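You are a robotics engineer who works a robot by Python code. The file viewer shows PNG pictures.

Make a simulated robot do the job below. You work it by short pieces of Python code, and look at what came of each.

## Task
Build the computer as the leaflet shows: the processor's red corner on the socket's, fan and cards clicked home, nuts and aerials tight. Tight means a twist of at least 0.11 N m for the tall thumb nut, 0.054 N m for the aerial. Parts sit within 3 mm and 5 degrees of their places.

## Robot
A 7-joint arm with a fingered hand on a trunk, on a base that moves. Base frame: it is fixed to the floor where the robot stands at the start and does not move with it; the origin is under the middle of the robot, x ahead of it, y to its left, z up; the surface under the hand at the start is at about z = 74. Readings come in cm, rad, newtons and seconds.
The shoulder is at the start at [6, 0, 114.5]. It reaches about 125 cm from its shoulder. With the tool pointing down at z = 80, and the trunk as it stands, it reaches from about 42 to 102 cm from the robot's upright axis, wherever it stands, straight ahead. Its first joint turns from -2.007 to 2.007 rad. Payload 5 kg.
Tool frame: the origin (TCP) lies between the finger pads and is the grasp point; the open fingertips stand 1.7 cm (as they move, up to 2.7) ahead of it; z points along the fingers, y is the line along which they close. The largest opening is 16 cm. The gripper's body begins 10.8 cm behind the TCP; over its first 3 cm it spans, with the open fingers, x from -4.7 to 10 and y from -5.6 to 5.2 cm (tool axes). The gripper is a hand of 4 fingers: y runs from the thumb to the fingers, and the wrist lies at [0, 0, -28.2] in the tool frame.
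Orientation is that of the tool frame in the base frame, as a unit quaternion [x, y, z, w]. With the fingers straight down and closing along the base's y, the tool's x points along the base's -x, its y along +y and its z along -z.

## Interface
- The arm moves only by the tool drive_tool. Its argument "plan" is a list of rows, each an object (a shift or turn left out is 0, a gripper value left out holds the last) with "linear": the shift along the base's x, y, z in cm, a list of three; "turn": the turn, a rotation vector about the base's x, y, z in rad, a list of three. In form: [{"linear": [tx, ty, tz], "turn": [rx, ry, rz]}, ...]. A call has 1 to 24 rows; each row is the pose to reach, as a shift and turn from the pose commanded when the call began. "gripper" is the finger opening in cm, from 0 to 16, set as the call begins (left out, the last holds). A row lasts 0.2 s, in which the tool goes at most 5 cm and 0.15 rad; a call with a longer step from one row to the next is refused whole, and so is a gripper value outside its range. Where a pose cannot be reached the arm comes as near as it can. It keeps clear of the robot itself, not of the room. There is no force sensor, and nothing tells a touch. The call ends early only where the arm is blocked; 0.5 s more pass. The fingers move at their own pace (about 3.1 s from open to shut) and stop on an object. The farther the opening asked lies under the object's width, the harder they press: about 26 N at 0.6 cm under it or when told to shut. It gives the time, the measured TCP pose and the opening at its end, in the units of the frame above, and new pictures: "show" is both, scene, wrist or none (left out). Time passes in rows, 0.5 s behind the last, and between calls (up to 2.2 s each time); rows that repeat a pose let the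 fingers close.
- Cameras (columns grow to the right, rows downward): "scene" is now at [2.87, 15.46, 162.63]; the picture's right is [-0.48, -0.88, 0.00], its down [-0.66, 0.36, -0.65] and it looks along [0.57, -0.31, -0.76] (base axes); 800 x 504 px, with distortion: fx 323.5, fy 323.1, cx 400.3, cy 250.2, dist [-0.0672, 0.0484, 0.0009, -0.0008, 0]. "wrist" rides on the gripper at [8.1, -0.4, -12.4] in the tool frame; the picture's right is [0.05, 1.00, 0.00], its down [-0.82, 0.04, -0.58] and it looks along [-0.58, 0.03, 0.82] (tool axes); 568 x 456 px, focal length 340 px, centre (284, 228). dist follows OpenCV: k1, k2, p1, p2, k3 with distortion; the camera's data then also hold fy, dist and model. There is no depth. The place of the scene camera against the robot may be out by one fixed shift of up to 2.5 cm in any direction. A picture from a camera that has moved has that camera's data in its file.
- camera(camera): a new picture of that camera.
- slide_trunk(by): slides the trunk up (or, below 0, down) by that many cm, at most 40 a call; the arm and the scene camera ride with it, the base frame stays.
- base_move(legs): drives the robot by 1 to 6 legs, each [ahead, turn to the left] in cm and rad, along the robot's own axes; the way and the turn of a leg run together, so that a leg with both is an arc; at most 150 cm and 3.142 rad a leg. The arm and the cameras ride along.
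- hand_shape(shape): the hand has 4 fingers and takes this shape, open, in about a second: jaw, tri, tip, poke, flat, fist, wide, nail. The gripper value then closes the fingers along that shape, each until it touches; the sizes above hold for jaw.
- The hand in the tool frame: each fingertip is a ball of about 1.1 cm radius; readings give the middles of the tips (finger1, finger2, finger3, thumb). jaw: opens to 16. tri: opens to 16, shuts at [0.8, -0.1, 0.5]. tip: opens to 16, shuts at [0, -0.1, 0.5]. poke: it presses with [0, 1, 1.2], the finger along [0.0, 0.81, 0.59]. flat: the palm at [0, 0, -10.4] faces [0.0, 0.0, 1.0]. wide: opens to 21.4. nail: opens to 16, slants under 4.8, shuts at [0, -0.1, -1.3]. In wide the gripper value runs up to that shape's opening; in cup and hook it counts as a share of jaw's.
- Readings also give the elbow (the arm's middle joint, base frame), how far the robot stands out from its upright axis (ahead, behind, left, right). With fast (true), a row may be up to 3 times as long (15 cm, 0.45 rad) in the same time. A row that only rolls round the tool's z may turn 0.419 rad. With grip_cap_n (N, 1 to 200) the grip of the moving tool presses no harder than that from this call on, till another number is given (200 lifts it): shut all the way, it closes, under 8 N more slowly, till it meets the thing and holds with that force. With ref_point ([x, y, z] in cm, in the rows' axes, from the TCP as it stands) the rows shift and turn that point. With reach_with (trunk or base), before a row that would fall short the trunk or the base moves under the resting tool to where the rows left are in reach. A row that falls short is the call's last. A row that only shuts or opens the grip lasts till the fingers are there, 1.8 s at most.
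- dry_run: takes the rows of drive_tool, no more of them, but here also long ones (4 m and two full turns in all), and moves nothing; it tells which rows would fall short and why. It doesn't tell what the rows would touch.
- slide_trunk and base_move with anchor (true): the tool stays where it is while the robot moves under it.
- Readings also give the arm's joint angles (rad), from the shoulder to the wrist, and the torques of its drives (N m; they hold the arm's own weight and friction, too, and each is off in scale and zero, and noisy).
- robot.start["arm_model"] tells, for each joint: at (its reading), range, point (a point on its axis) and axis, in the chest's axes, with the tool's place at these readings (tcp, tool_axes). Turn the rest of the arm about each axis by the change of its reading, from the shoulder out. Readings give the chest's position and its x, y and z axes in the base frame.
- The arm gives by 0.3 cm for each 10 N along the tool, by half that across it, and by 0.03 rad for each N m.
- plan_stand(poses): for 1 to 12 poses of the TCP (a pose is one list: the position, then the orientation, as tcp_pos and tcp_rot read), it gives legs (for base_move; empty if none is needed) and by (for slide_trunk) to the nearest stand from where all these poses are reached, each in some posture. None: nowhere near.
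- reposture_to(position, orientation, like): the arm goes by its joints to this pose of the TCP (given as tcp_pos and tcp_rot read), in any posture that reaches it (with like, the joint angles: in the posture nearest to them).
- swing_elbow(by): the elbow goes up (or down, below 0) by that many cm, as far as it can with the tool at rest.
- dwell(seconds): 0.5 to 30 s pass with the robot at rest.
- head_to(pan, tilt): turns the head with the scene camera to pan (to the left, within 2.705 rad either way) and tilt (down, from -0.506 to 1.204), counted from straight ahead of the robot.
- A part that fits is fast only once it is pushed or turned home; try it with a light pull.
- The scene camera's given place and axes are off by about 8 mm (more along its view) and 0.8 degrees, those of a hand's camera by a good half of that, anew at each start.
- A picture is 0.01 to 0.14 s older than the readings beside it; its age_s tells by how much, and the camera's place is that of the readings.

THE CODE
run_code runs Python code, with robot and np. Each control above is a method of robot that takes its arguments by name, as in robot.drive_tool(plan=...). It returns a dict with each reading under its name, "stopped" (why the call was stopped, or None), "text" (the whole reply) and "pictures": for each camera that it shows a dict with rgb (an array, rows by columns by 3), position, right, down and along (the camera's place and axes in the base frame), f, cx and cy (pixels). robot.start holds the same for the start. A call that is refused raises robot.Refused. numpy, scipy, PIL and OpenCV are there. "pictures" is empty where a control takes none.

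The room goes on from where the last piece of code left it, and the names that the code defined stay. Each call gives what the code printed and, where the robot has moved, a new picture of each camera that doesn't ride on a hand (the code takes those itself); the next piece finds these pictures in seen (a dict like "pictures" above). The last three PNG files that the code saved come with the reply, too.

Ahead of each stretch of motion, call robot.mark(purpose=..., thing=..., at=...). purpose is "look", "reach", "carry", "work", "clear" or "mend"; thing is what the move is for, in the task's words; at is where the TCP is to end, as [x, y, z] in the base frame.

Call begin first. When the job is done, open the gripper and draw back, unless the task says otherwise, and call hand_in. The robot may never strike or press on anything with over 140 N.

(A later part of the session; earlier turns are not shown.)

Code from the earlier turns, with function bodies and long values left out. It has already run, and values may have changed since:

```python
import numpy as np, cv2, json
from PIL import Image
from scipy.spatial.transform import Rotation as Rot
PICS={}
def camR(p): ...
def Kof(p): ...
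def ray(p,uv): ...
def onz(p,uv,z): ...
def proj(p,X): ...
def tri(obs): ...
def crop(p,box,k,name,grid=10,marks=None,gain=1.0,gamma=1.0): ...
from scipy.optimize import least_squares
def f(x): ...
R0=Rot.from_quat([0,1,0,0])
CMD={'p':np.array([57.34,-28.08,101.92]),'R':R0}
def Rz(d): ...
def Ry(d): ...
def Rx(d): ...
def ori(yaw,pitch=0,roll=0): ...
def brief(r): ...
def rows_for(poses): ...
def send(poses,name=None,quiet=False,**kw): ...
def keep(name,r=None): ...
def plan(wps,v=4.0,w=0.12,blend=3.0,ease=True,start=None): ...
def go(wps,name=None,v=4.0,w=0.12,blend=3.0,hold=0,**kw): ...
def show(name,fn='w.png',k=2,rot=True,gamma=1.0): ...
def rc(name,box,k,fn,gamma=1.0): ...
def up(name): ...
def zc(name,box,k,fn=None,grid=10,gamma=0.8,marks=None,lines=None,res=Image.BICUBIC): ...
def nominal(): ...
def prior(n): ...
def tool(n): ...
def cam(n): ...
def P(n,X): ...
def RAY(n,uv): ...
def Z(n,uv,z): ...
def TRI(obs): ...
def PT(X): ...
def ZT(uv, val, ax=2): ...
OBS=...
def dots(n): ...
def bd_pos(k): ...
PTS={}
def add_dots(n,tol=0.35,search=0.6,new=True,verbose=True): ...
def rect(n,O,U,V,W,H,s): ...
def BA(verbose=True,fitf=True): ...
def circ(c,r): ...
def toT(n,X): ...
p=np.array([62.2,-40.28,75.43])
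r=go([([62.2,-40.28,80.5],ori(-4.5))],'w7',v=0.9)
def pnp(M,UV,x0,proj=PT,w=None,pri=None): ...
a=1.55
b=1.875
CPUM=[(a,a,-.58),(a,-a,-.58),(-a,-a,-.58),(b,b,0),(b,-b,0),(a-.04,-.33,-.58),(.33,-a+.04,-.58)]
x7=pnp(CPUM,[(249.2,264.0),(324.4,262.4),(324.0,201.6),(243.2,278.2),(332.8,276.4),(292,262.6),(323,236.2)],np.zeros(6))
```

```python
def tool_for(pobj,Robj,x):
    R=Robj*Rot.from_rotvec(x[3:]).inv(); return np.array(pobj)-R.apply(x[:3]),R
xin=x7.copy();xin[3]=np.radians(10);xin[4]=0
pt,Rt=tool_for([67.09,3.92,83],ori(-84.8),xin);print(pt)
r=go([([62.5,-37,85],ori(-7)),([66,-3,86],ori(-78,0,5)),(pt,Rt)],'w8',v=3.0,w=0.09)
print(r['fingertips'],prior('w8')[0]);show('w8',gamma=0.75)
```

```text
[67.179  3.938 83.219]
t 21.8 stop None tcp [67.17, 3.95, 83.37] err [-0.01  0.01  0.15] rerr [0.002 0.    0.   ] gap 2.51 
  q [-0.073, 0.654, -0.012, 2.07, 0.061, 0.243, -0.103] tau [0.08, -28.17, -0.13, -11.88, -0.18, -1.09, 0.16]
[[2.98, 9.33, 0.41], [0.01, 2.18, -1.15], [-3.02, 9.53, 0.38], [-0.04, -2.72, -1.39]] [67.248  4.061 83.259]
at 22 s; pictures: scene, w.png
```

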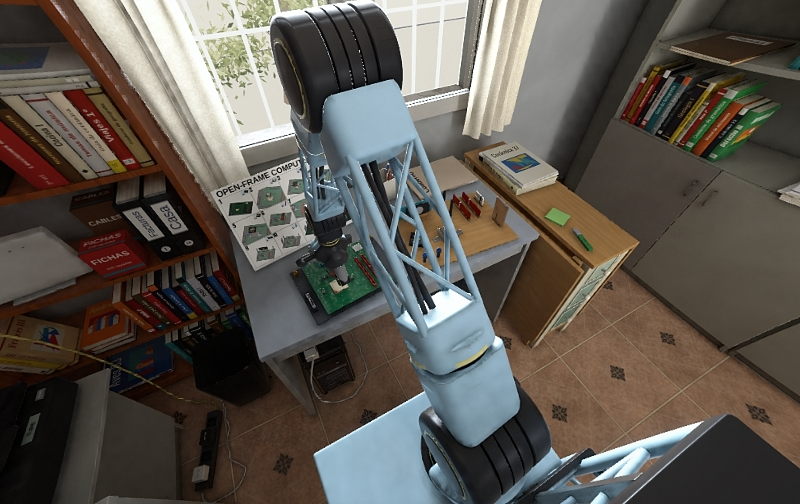

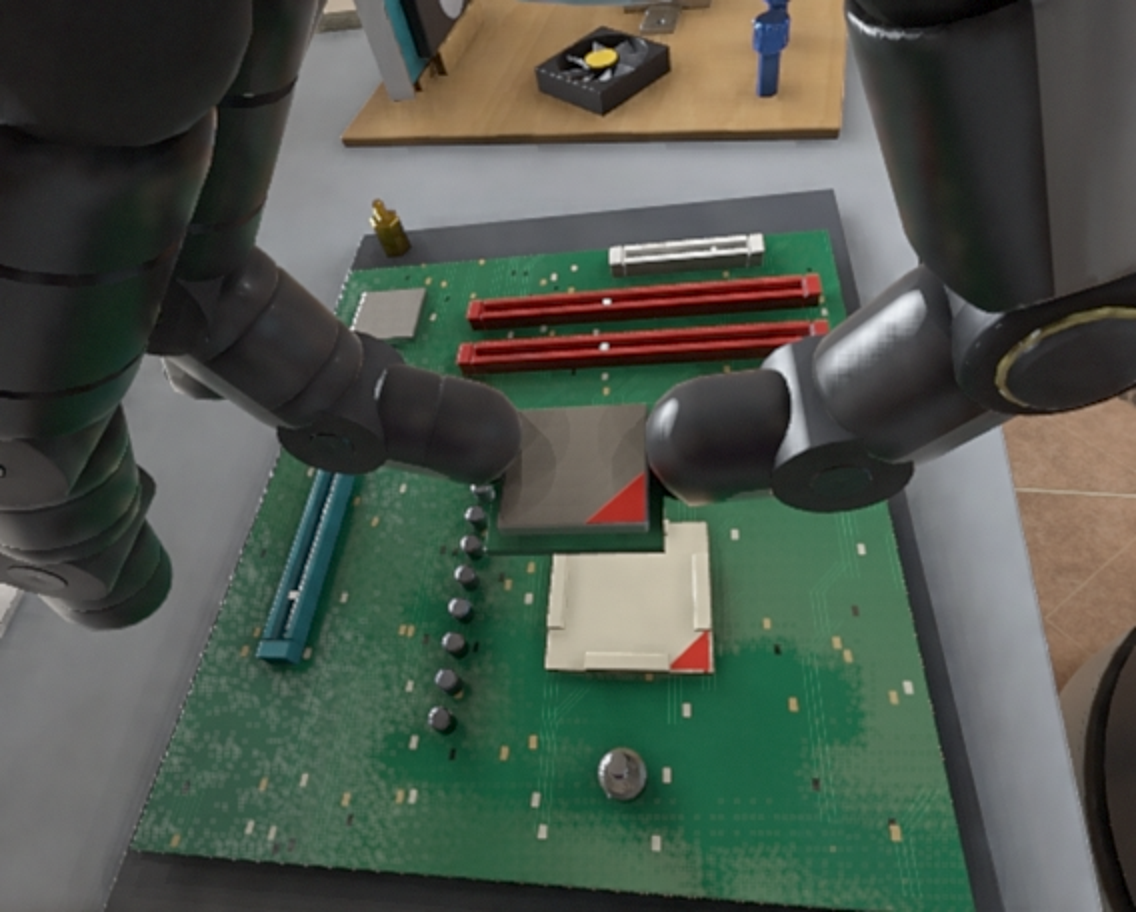

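```python
add_dots('w8')
OBS['keyA']['w8']=(302.0,173.3);OBS['keyB']['w8']=(303.2,150.7);OBS['hub']['w8']=(300.7,29.5);OBS['frameBR']['w8']=(417,95);OBS['pcbBR']['w8']=(415.3,114.8)
BA();add_dots('w8');BA()
zc('w8',(235,190,375,350),8,'a.png',gamma=1.0)
zc('w8',(170,0,440,200),5,'b.png',gamma=0.8)
```

```text
w8 dots 51 matched 35 off [0.323 0.267]
mount [  8.353  -0.2   -12.55 ] d [ 0.307  0.11  -0.045] sd [0.051 0.05  0.176] rot [-0.015  0.001 -0.007] sd [0.001 0.001 0.001] f 340.23 zb 75.81 0.194 med px 0.09 n 297
pose corr rms [0.018 0.018 0.018 0.001 0.001 0.   ]
bad []
w8 dots 51 matched 35 off [-0. -0.]
mount [  8.353  -0.2   -12.549] d [ 0.307  0.11  -0.045] sd [0.051 0.05  0.176] rot [-0.015  0.001 -0.007] sd [0.001 0.001 0.001] f 340.23 zb 75.809 0.194 med px 0.09 n 297
pose corr rms [0.018 0.018 0.018 0.001 0.001 0.   ]
bad []
at 22 s; pictures: a.png, b.png
```

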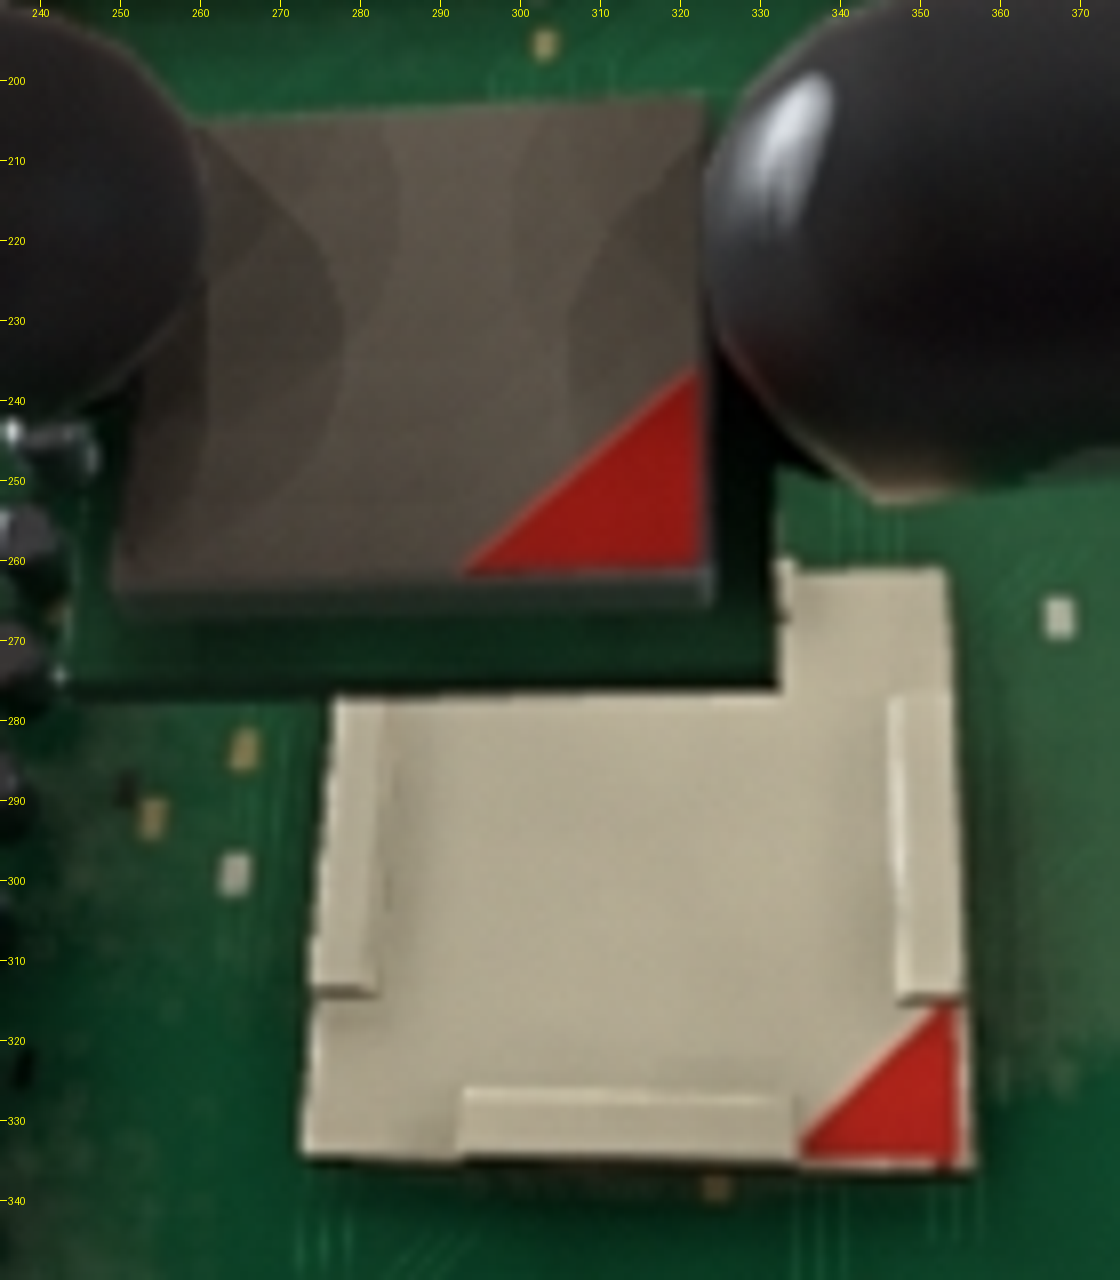

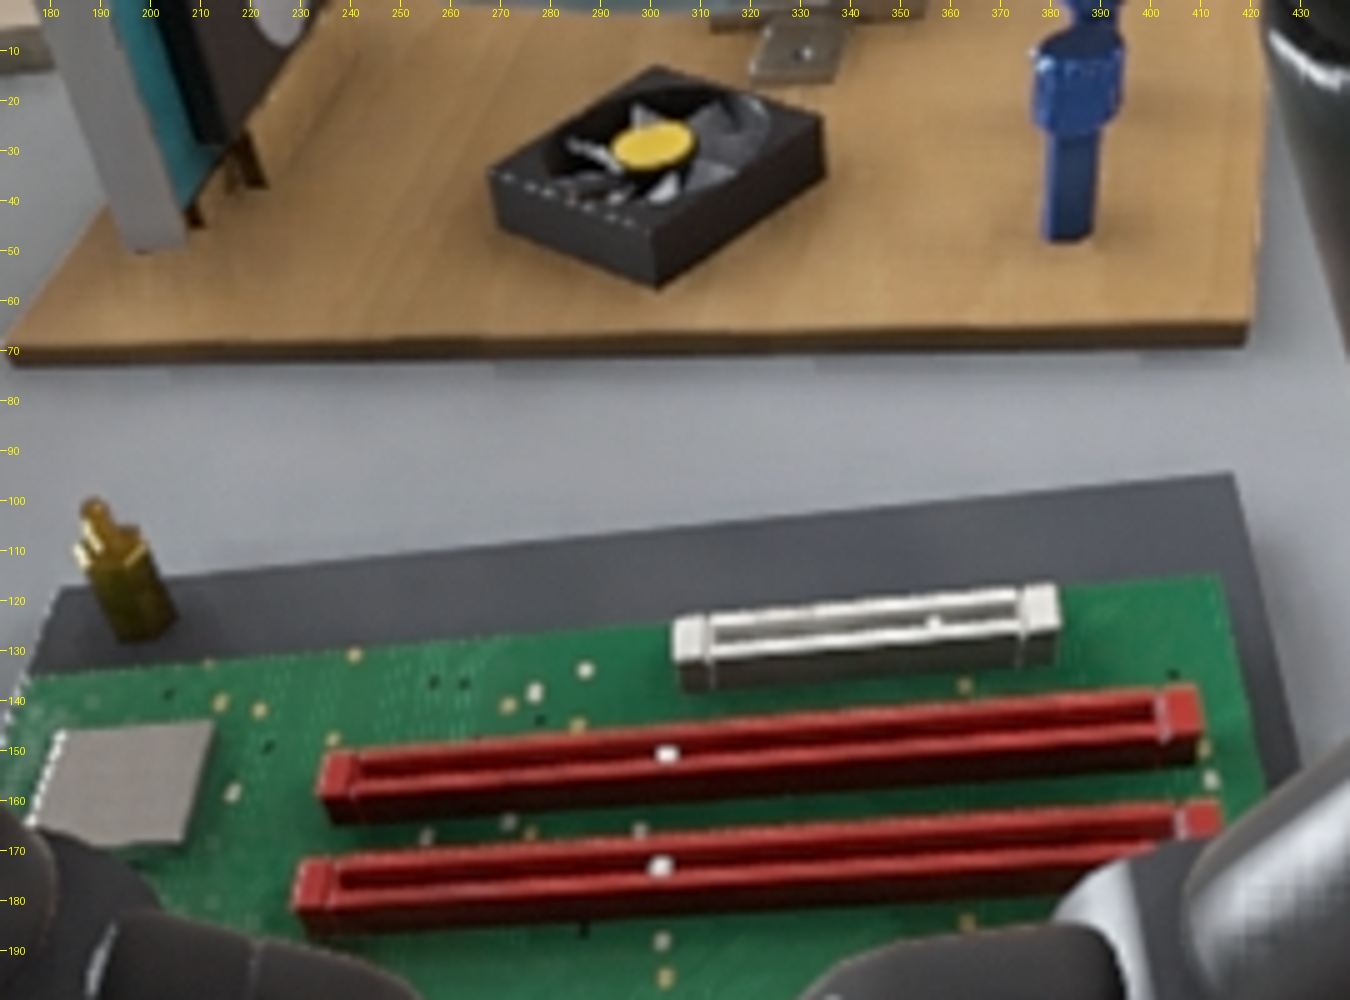

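```python
OBS['sk1']={'w8':(272.5,334.4),'w1':(229.8,288.7)};OBS['sk2']={'w8':(357.0,336.0),'w1':(223.6,335.0)};OBS['sk3']={'w8':(353.3,261.0),'w1':(272.7,336.7)}
OBS['skr1']={'w8':(334.3,333.5),'w1':(236.0,333.3)}
OBS.pop('skr1')
OBS['trayBL']['w8']=(420,64.3);OBS['fanL']['w8']=(300.3,45.7);OBS['fanT']['w8']=(267.6,34.6)
BA()
for k in ['sk1','sk2','sk3','keyA','keyB','trayBL','frameBR']: print(k,PTS[k])
SK=(PTS['sk1']+PTS['sk3'])/2;print(SK)
d=PTS['sk1']-PTS['sk2'];e=PTS['sk2']-PTS['sk3'];print(np.degrees(np.arctan2(d[1],d[0])),np.degrees(np.arctan2(-e[0],e[1])),np.linalg.norm(d),np.linalg.norm(e))
zs=SK[2]
print('rim inner',Z('w8',(282.3,295),zs+.15),Z('w8',(346.3,295),zs+.15),Z('w8',(313,326),zs+.15))
x8=pnp(CPUM,[(248.8,263.6),(324.2,261.4),(323.6,201.2),(243.0,277.8),(332.6,276.2),(292.3,262.0),(322.6,235.2)],np.zeros(6))
x5=pnp(CPUM,[(249.3,261.3),(326,264.8),(326,203.8),(241.5,274.5),(333,280.3),(294.7,262.0),(324.7,238.3)],np.zeros(6))
t,R=tool('w8');print('tool',t,'cmd',CMD['p'],(R*CMD['R'].inv()).as_rotvec());print('cpu world',t+R.apply(x8[:3]),(R*Rot.from_rotvec(x8[3:])*R0.inv()).as_euler('ZYX',degrees=True))
tp=PICS['w8']['tips'];zc('w8',(200,170,400,270),6,'a.png',gamma=0.6,lines=[circ(tp[1],1.1),circ(tp[3],1.25)])
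```

```text
mount [  8.349  -0.199 -12.546] d [ 0.303  0.111 -0.041] sd [0.051 0.049 0.174] rot [-0.015  0.    -0.008] sd [0.001 0.001 0.001] f 340.23 zb 75.818 0.19 med px 0.09 n 306
pose corr rms [0.018 0.018 0.018 0.001 0.001 0.   ]
bad []
sk1 [68.988  6.531 76.164]
sk2 [64.165  6.063 76.1  ]
sk3 [64.621  1.274 76.062]
keyA [68.871 -5.945 76.464]
keyB [69.112 -8.442 76.479]
trayBL [ 59.162 -23.144  74.467]
frameBR [ 59.754 -17.726  74.639]
[66.805  3.902 76.113]
5.542525636716697 5.447136654442559 4.846713081541798 4.810928555385805
rim inner [68.793  4.086 76.263] [64.906  3.728 76.263] [66.672  5.815 76.263]
pos [ 0.211 -0.043  0.14 ] rot deg [10.722  0.736  0.56 ] sd [0.031 0.013 0.044] [0.762 0.705 0.369] res 0.81
pos [ 0.247 -0.047  0.062] rot deg [2.391 0.008 0.922] sd [0.03  0.012 0.045] [0.84  0.721 0.375] res 1.13
tool [67.246  4.052 83.291] cmd [67.179  3.938 83.219] [0.002 0.    0.001]
cpu world [67.206  4.26  83.146] [-84.348   0.839  -0.72 ]
at 22 s; pictures: a.png
```

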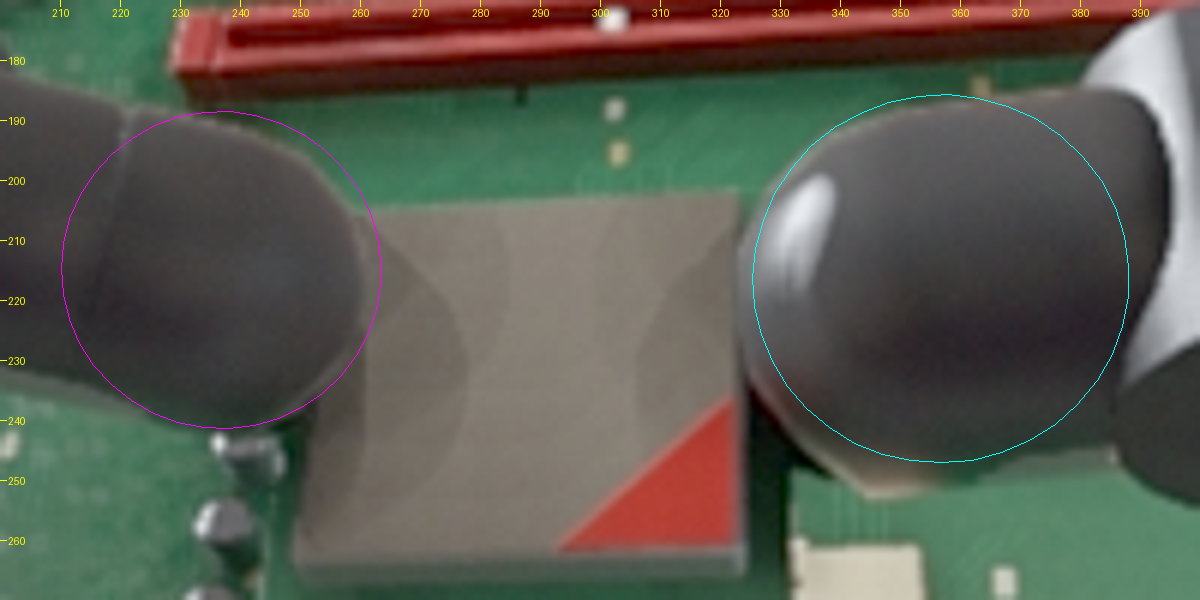

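```python
xin=np.r_[0.24,-0.04,0.09,np.radians([9.7,0.5,0.5])]
SKc=np.array([66.83,3.90,76.11])
pt,Rt=tool_for(SKc+[0,0,0.6],ori(-84.6),xin);print(pt)
r=go([(pt+[0,0,2],Rt),(pt,Rt)],'w9',v=1.3,blend=1)
print(r['fingertips'],prior('w9')[0]);show('w9',gamma=0.75)
add_dots('w9');BA()
zc('w9',(215,180,375,310),8,'a.png',gamma=0.8)
```

```text
[66.879  3.665 76.808]
t 23.7 stop None tcp [66.94, 3.62, 76.8] err [ 0.06 -0.04 -0.01] rerr [ 0.003  0.001 -0.005] gap 2.51 
  q [-0.072, 0.775, -0.014, 2.053, 0.063, 0.145, -0.099] tau [0.22, -29.8, -0.12, -10.33, -0.21, -0.96, 0.12]
[[2.98, 9.33, 0.41], [0.01, 2.18, -1.15], [-3.02, 9.53, 0.38], [-0.04, -2.72, -1.39]] [66.937  3.705 76.804]
w9 dots 51 matched 31 off [ 0.158 -0.059]
mount [  8.385  -0.163 -12.561] d [ 0.324  0.147 -0.056] sd [0.044 0.042 0.173] rot [-0.015  0.001 -0.008] sd [0.001 0.001 0.001] f 340.25 zb 75.799 0.184 med px 0.09 n 349
pose corr rms [0.034 0.019 0.02  0.001 0.001 0.001]
bad []
at 24 s; pictures: scene, w.png, a.png
```

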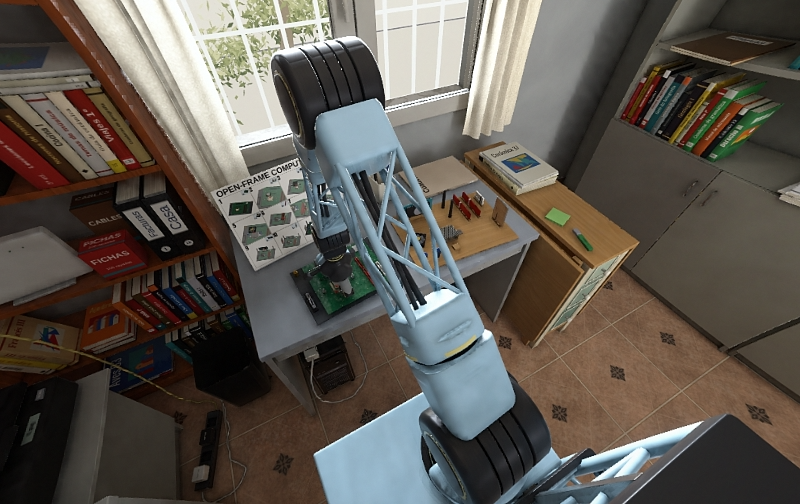

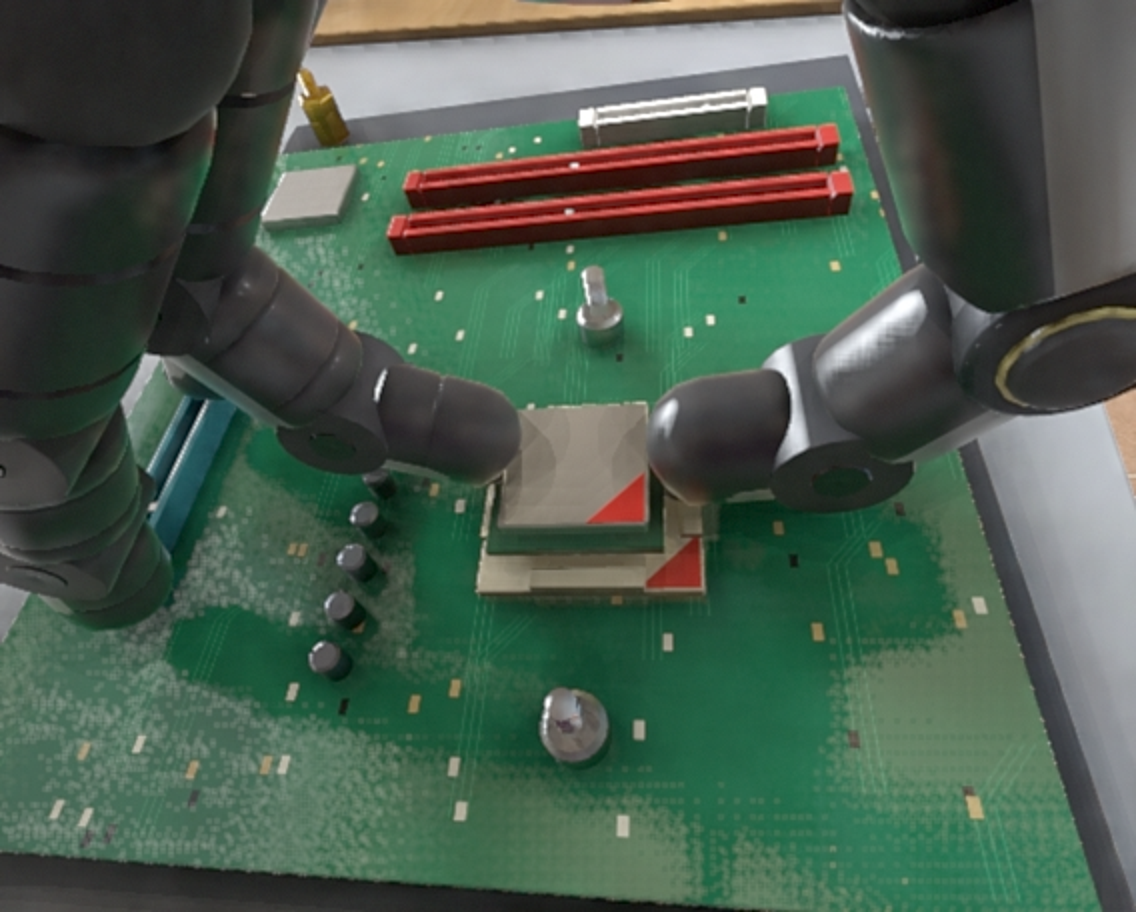

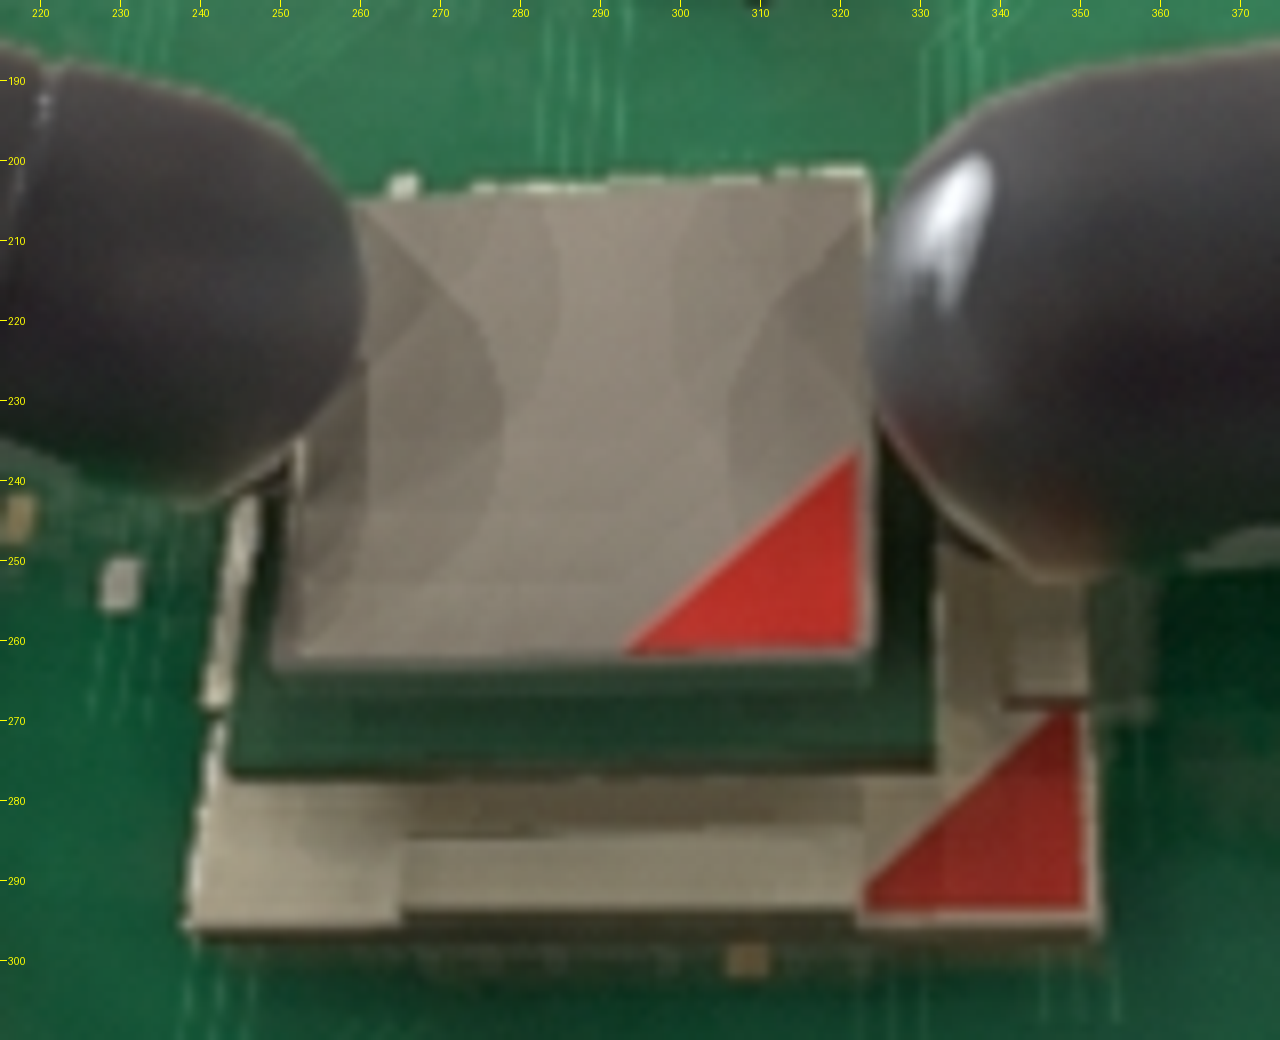

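```python
OBS['sk1']['w9']=(238.2,296.0);OBS['sk2']['w9']=(352.8,295.8);OBS['keyA']['w9']=(284.7,106);OBS['keyB']['w9']=(287,82.7)
BA()
SK=(PTS['sk1']+PTS['sk3'])/2;print(PTS['sk1'],PTS['sk2'],PTS['sk3'],SK)
x9=pnp(CPUM,[(248.8,263.6),(324.2,261.6),(323.6,201.2),(243.0,277.8),(332.3,276.4),(292.3,262.0),(322.6,235.2)],np.zeros(6))
t,R=tool('w9');print('tool',t,'cmd',CMD['p'],(R*CMD['R'].inv()).as_rotvec());print('cpu world',t+R.apply(x9[:3]),(R*Rot.from_rotvec(x9[3:])*R0.inv()).as_euler('ZYX',degrees=True))
for uv in [(265.3,284.7),(322.5,283.2),(265,293.3),(322.3,293.6),(340.5,266.8),(351,266.8),(240,268.3)]: print(uv,Rz(-5.4).apply(Z('w9',uv,76.26)-SK))
for uv in [(243.0,277.8),(332.3,276.4)]: print(uv,Rz(-5.4).apply(Z('w9',uv,76.72)-SK))
```

```text
mount [  8.385  -0.163 -12.56 ] d [ 0.324  0.147 -0.054] sd [0.044 0.042 0.173] rot [-0.015  0.001 -0.008] sd [0.001 0.001 0.001] f 340.25 zb 75.796 0.184 med px 0.1 n 353
pose corr rms [0.034 0.019 0.02  0.001 0.001 0.001]
bad []
[68.951  6.563 76.076] [64.14   6.105 76.019] [64.581  1.31  76.043] [66.766  3.937 76.059]
pos [ 0.246 -0.006  0.14 ] rot deg [10.614  0.48   0.584] sd [0.031 0.013 0.044] [0.768 0.711 0.371] res 0.9
tool [66.999  3.69  76.837] cmd [66.879  3.665 76.808] [ 0.003  0.001 -0.002]
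cpu world [66.992  3.936 76.697] [-84.822   0.179  -0.944]
(265.3, 284.7) [1.222 1.99  0.201]
(322.5, 283.2) [-1.198  1.953  0.201]
(265, 293.3) [1.197 2.384 0.201]
(322.3, 293.6) [-1.19   2.416  0.201]
(340.5, 266.8) [-1.954  1.205  0.201]
(351, 266.8) [-2.389  1.215  0.201]
(240, 268.3) [2.455 1.178 0.201]
(243.0, 277.8) [2.096 1.882 0.661]
(332.3, 276.4) [-1.622  1.882  0.661]
at 24 s; pictures: none, as the robot has not moved
```

```python
p=CMD['p'].copy();Rt=CMD['R']
r=send([(p+[-0.22,0,-0.15],Rt),(p+[-0.22,0,-0.4],Rt),(p+[-0.22,0,-0.6],Rt)],'w10')
print(r['fingertips'],prior('w10')[0])
add_dots('w10');BA()
t,R=tool('w10');print('tool',t,'cmd',CMD['p']);print('cpu world',t+R.apply(x9[:3]),(PTS['sk1']+PTS['sk3'])/2)
zc('w10',(215,180,375,310),8,'a.png',gamma=0.7)
```

```text
t 24.5 stop None tcp [66.69, 3.64, 76.53] err [ 0.03 -0.02  0.32] rerr [ 0.002  0.004 -0.002] gap 2.58 
  q [-0.072, 0.78, -0.012, 2.056, 0.063, 0.14, -0.099] tau [0.8, -26.5, -1.14, -10.45, -0.33, -1.48, 0.09]
[[2.98, 9.33, 0.41], [-0.04, 2.28, -1.1], [-3.02, 9.53, 0.38], [0.03, -2.68, -1.5]] [66.668  3.687 76.484]
w10 dots 51 matched 30 off [-0.004  0.048]
mount [  8.397  -0.174 -12.556] d [ 0.328  0.139 -0.057] sd [0.041 0.039 0.173] rot [-0.015  0.001 -0.008] sd [0.001 0.001 0.001] f 340.28 zb 75.786 0.182 med px 0.09 n 383
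pose corr rms [0.032 0.023 0.019 0.001 0.001 0.001]
bad []
tool [66.666  3.719 76.499] cmd [66.659  3.665 76.208]
cpu world [66.658  3.964 76.359] [66.758  3.926 76.049]
at 25 s; pictures: scene, a.png
```

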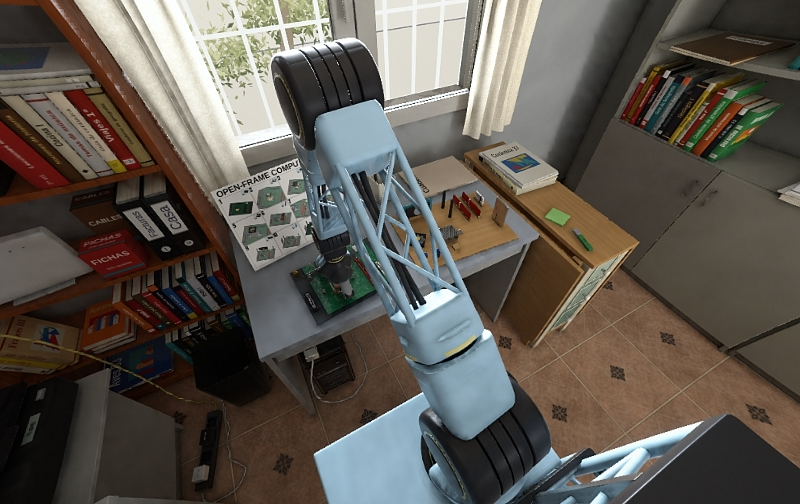

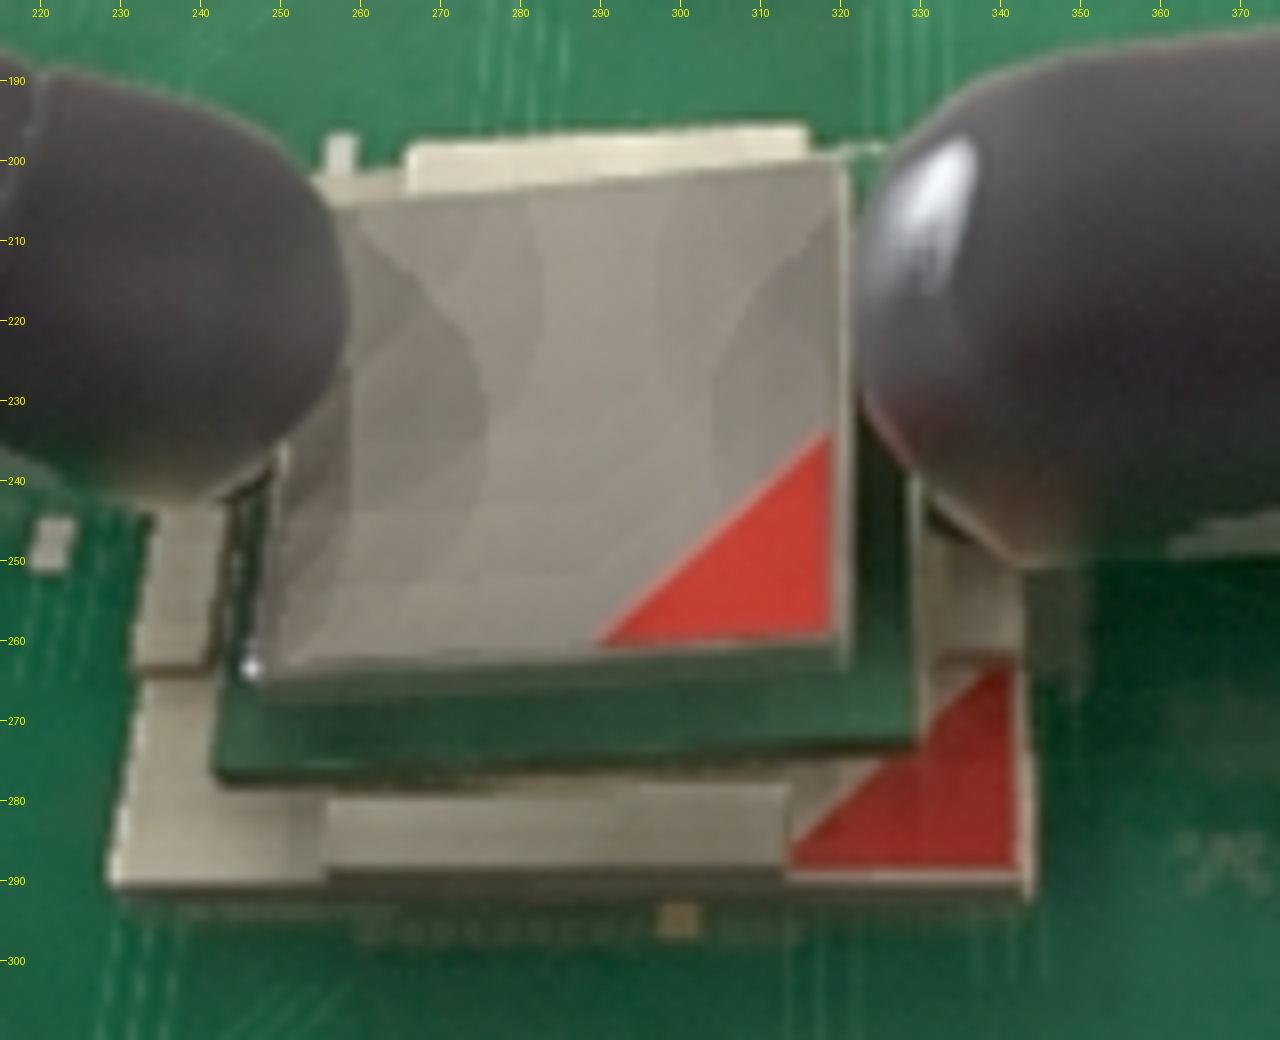

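```python
x10=pnp(CPUM,[(246.3,264),(321.3,260.3),(321,199.8),(241.3,278.3),(329.8,274.3),(289,261),(319,233)],np.zeros(6))
print('cpu world',t+R.apply(x10[:3]),(R*Rot.from_rotvec(x10[3:])*R0.inv()).as_euler('ZYX',degrees=True))
robot.mark(purpose='clear',thing='processor',at=[66.7,3.7,84])
p=CMD['p'].copy()
r=send([(p+[0.02,0,0.2],Rt)]*3,'w11',gripper=4.0)
print(r['fingertips'])
zc('w11',(215,180,375,310),8,'a.png',gamma=0.7)
```

```text
pos [0.268 0.072 0.104] rot deg [13.809  1.035  0.66 ] sd [0.031 0.013 0.045] [0.717 0.686 0.362] res 1.36
cpu world [66.727  3.994 76.407] [-84.94    0.739  -4.34 ]
t 25.6 stop None tcp [66.69, 3.77, 76.58] err [0.01 0.11 0.17] rerr [ 0.001  0.002 -0.002] gap 3.51 
  q [-0.072, 0.778, -0.012, 2.058, 0.063, 0.138, -0.099] tau [0.36, -28.04, -0.47, -9.1, -0.29, -0.66, 0.14]
[[3.07, 10.4, -0.02], [-0.05, 2.98, -1.1], [-3.01, 10.47, -0.03], [0.05, -3.09, -1.58]]
at 26 s; pictures: scene, a.png
```

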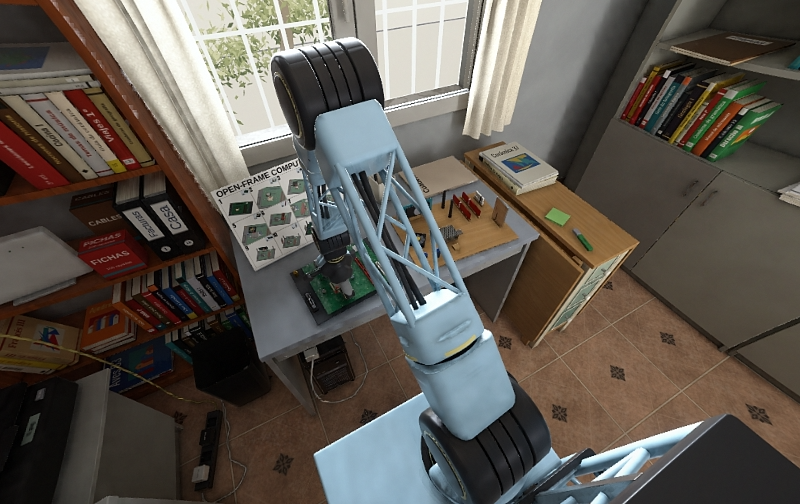

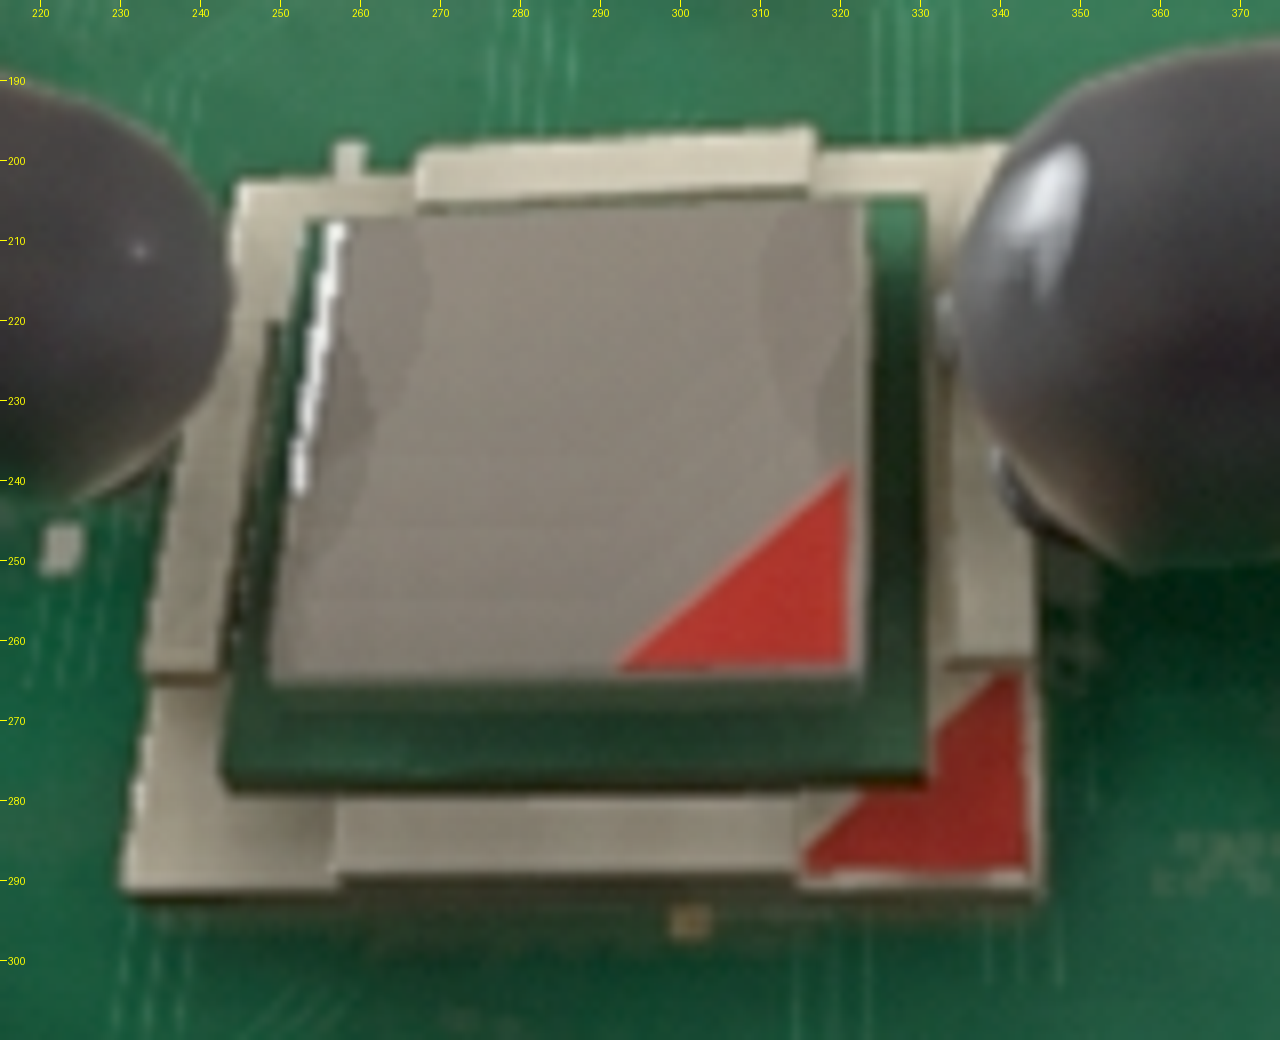

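```python
add_dots('w11');OBS['sk1']['w11']=(229.8,291.3);OBS['sk2']['w11']=(345.6,290.6);OBS['sk1']['w10']=(228.3,290.3);OBS['sk2']['w10']=(344.6,290);OBS['sk4']={'w11':(244.8,203),'w1':(275.2,290.7)};BA()
t,R=tool('w11')
x11=pnp(CPUM+[(-b,-b,-.18),(-b,b,-.18),(-a,a,-.58)],[(248.5,265.6),(323,264.4),(323,204.8),(243.2,279.4),(331,278.9),(291.5,264),(321.5,237.8),(330.4,204.6),(253.3,207.5),(256,207.2)],np.zeros(6))
SK=np.mean([PTS[f'sk{i}'] for i in (1,2,3,4)],0)
print('cpu world',t+R.apply(x11[:3]),(R*Rot.from_rotvec(x11[3:])*R0.inv()).as_euler('ZYX',degrees=True),SK,[PTS[f'sk{i}'] for i in (1,2,3,4)])
def box(c,Rb,h):
    c=np.array(c);s=[(1,1),(1,-1),(-1,-1),(-1,1),(1,1)]
    return [c+Rb.apply([(i*h[0],j*h[1],z) for i,j in s]) for z in (-h[2],h[2])]
L=box(SK+[0,0,.09],Rz(5.4),(b,b,.09))+box(SK+[0,0,.38],Rz(5.4),(a,a,.2))[1:]
zc('w11',(225,190,355,300),10,'a.png',gamma=0.6,lines=[P('w11',l) for l in L])
zc('w11',(225,250,355,300),11,'b.png',gamma=0.5,res=Image.NEAREST)
```

```text
w11 dots 51 matched 37 off [-0.035 -0.079]
mount [  8.376  -0.161 -12.555] d [ 0.3    0.145 -0.059] sd [0.039 0.038 0.172] rot [-0.015  0.001 -0.008] sd [0.001 0.001 0.001] f 340.26 zb 75.793 0.181 med px 0.1 n 431
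pose corr rms [0.03  0.037 0.021 0.001 0.001 0.001]
bad []
pos [0.212 0.02  0.404] rot deg [9.649 0.625 0.77 ] sd [0.028 0.006 0.041] [0.42  0.408 0.189] res 1.29
cpu world [66.784  3.956 76.145] [-85.054   0.296  -0.069] [66.775  3.933 76.054] [array([68.954,  6.563, 76.096]), array([64.146,  6.102, 76.029]), array([64.587,  1.307, 76.039]), array([69.412,  1.758, 76.05 ])]
at 26 s; pictures: a.png, b.png
```

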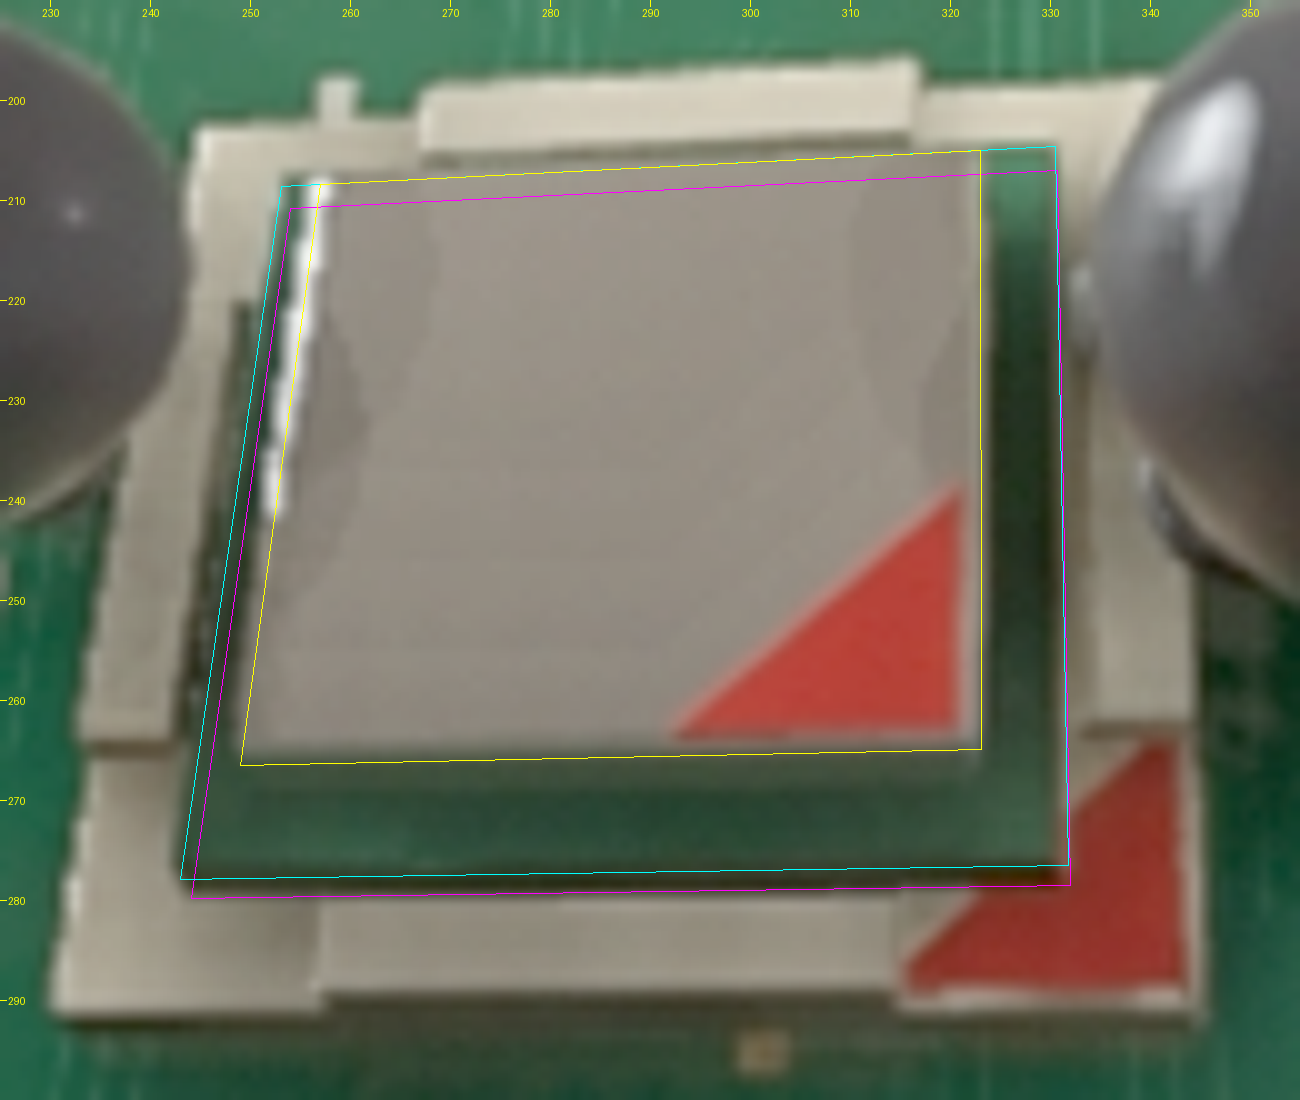

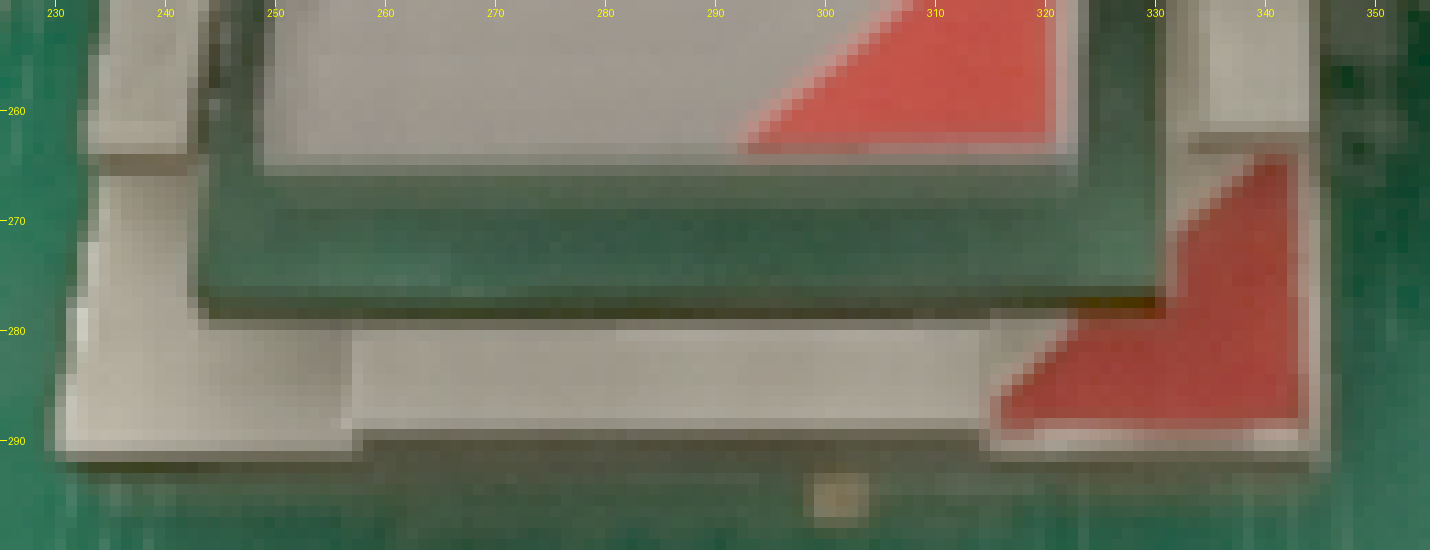

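```python
for k in ['holeL','holeR','finTL','finTR','finBL','finBR','earBL','earBR','nutA','nutB','hub','fanT','fanL','gTR','gfan','trayBL']: print(k,PTS[k])
print('aer1',TRI({'w3':(304,160.5),'w4':(403.5,9.5),'w0':(452,186)}));print('aer2',TRI({'w3':(296.5,121.5),'w0':(449.5,153.5)}))
print(Z('w4',(374,121),74.5),Z('w4',(369,79),74.5))
zc('w9',(260,120,340,185),12,'a.png',gamma=0.8)
zc('w9',(250,330,330,400),12,'b.png',gamma=0.8)
zc('w8',(280,360,345,415),14,'c.png',gamma=0.8)
```

```text
holeL [ 69.487 -35.794  74.898]
holeR [ 68.422 -46.123  74.927]
finTL [ 72.214 -38.439  77.065]
finTR [ 71.638 -44.114  77.067]
finBL [ 66.37  -37.886  77.127]
finBR [ 65.688 -43.477  77.298]
earBL [ 68.552 -34.797  74.817]
earBR [ 67.255 -46.909  74.941]
nutA [ 62.627 -26.895  78.478]
nutB [ 62.214 -32.338  78.246]
hub [ 72.314 -29.628  75.934]
fanT [ 76.361 -29.196  75.937]
fanL [ 71.774 -25.692  76.047]
gTR [ 84.124 -42.75   81.578]
gfan [ 82.988 -36.165  78.651]
trayBL [ 59.122 -23.117  74.469]
aer1 (array([ 78.165, -47.781,  82.982]), array([1.208, 4.128, 2.926]))
aer2 (array([ 83.723, -48.266,  83.243]), array([1.22 , 1.038]))
[ 77.921 -47.899  74.5  ] [ 84.133 -48.401  74.5  ]
at 26 s; pictures: a.png, b.png, c.png
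```

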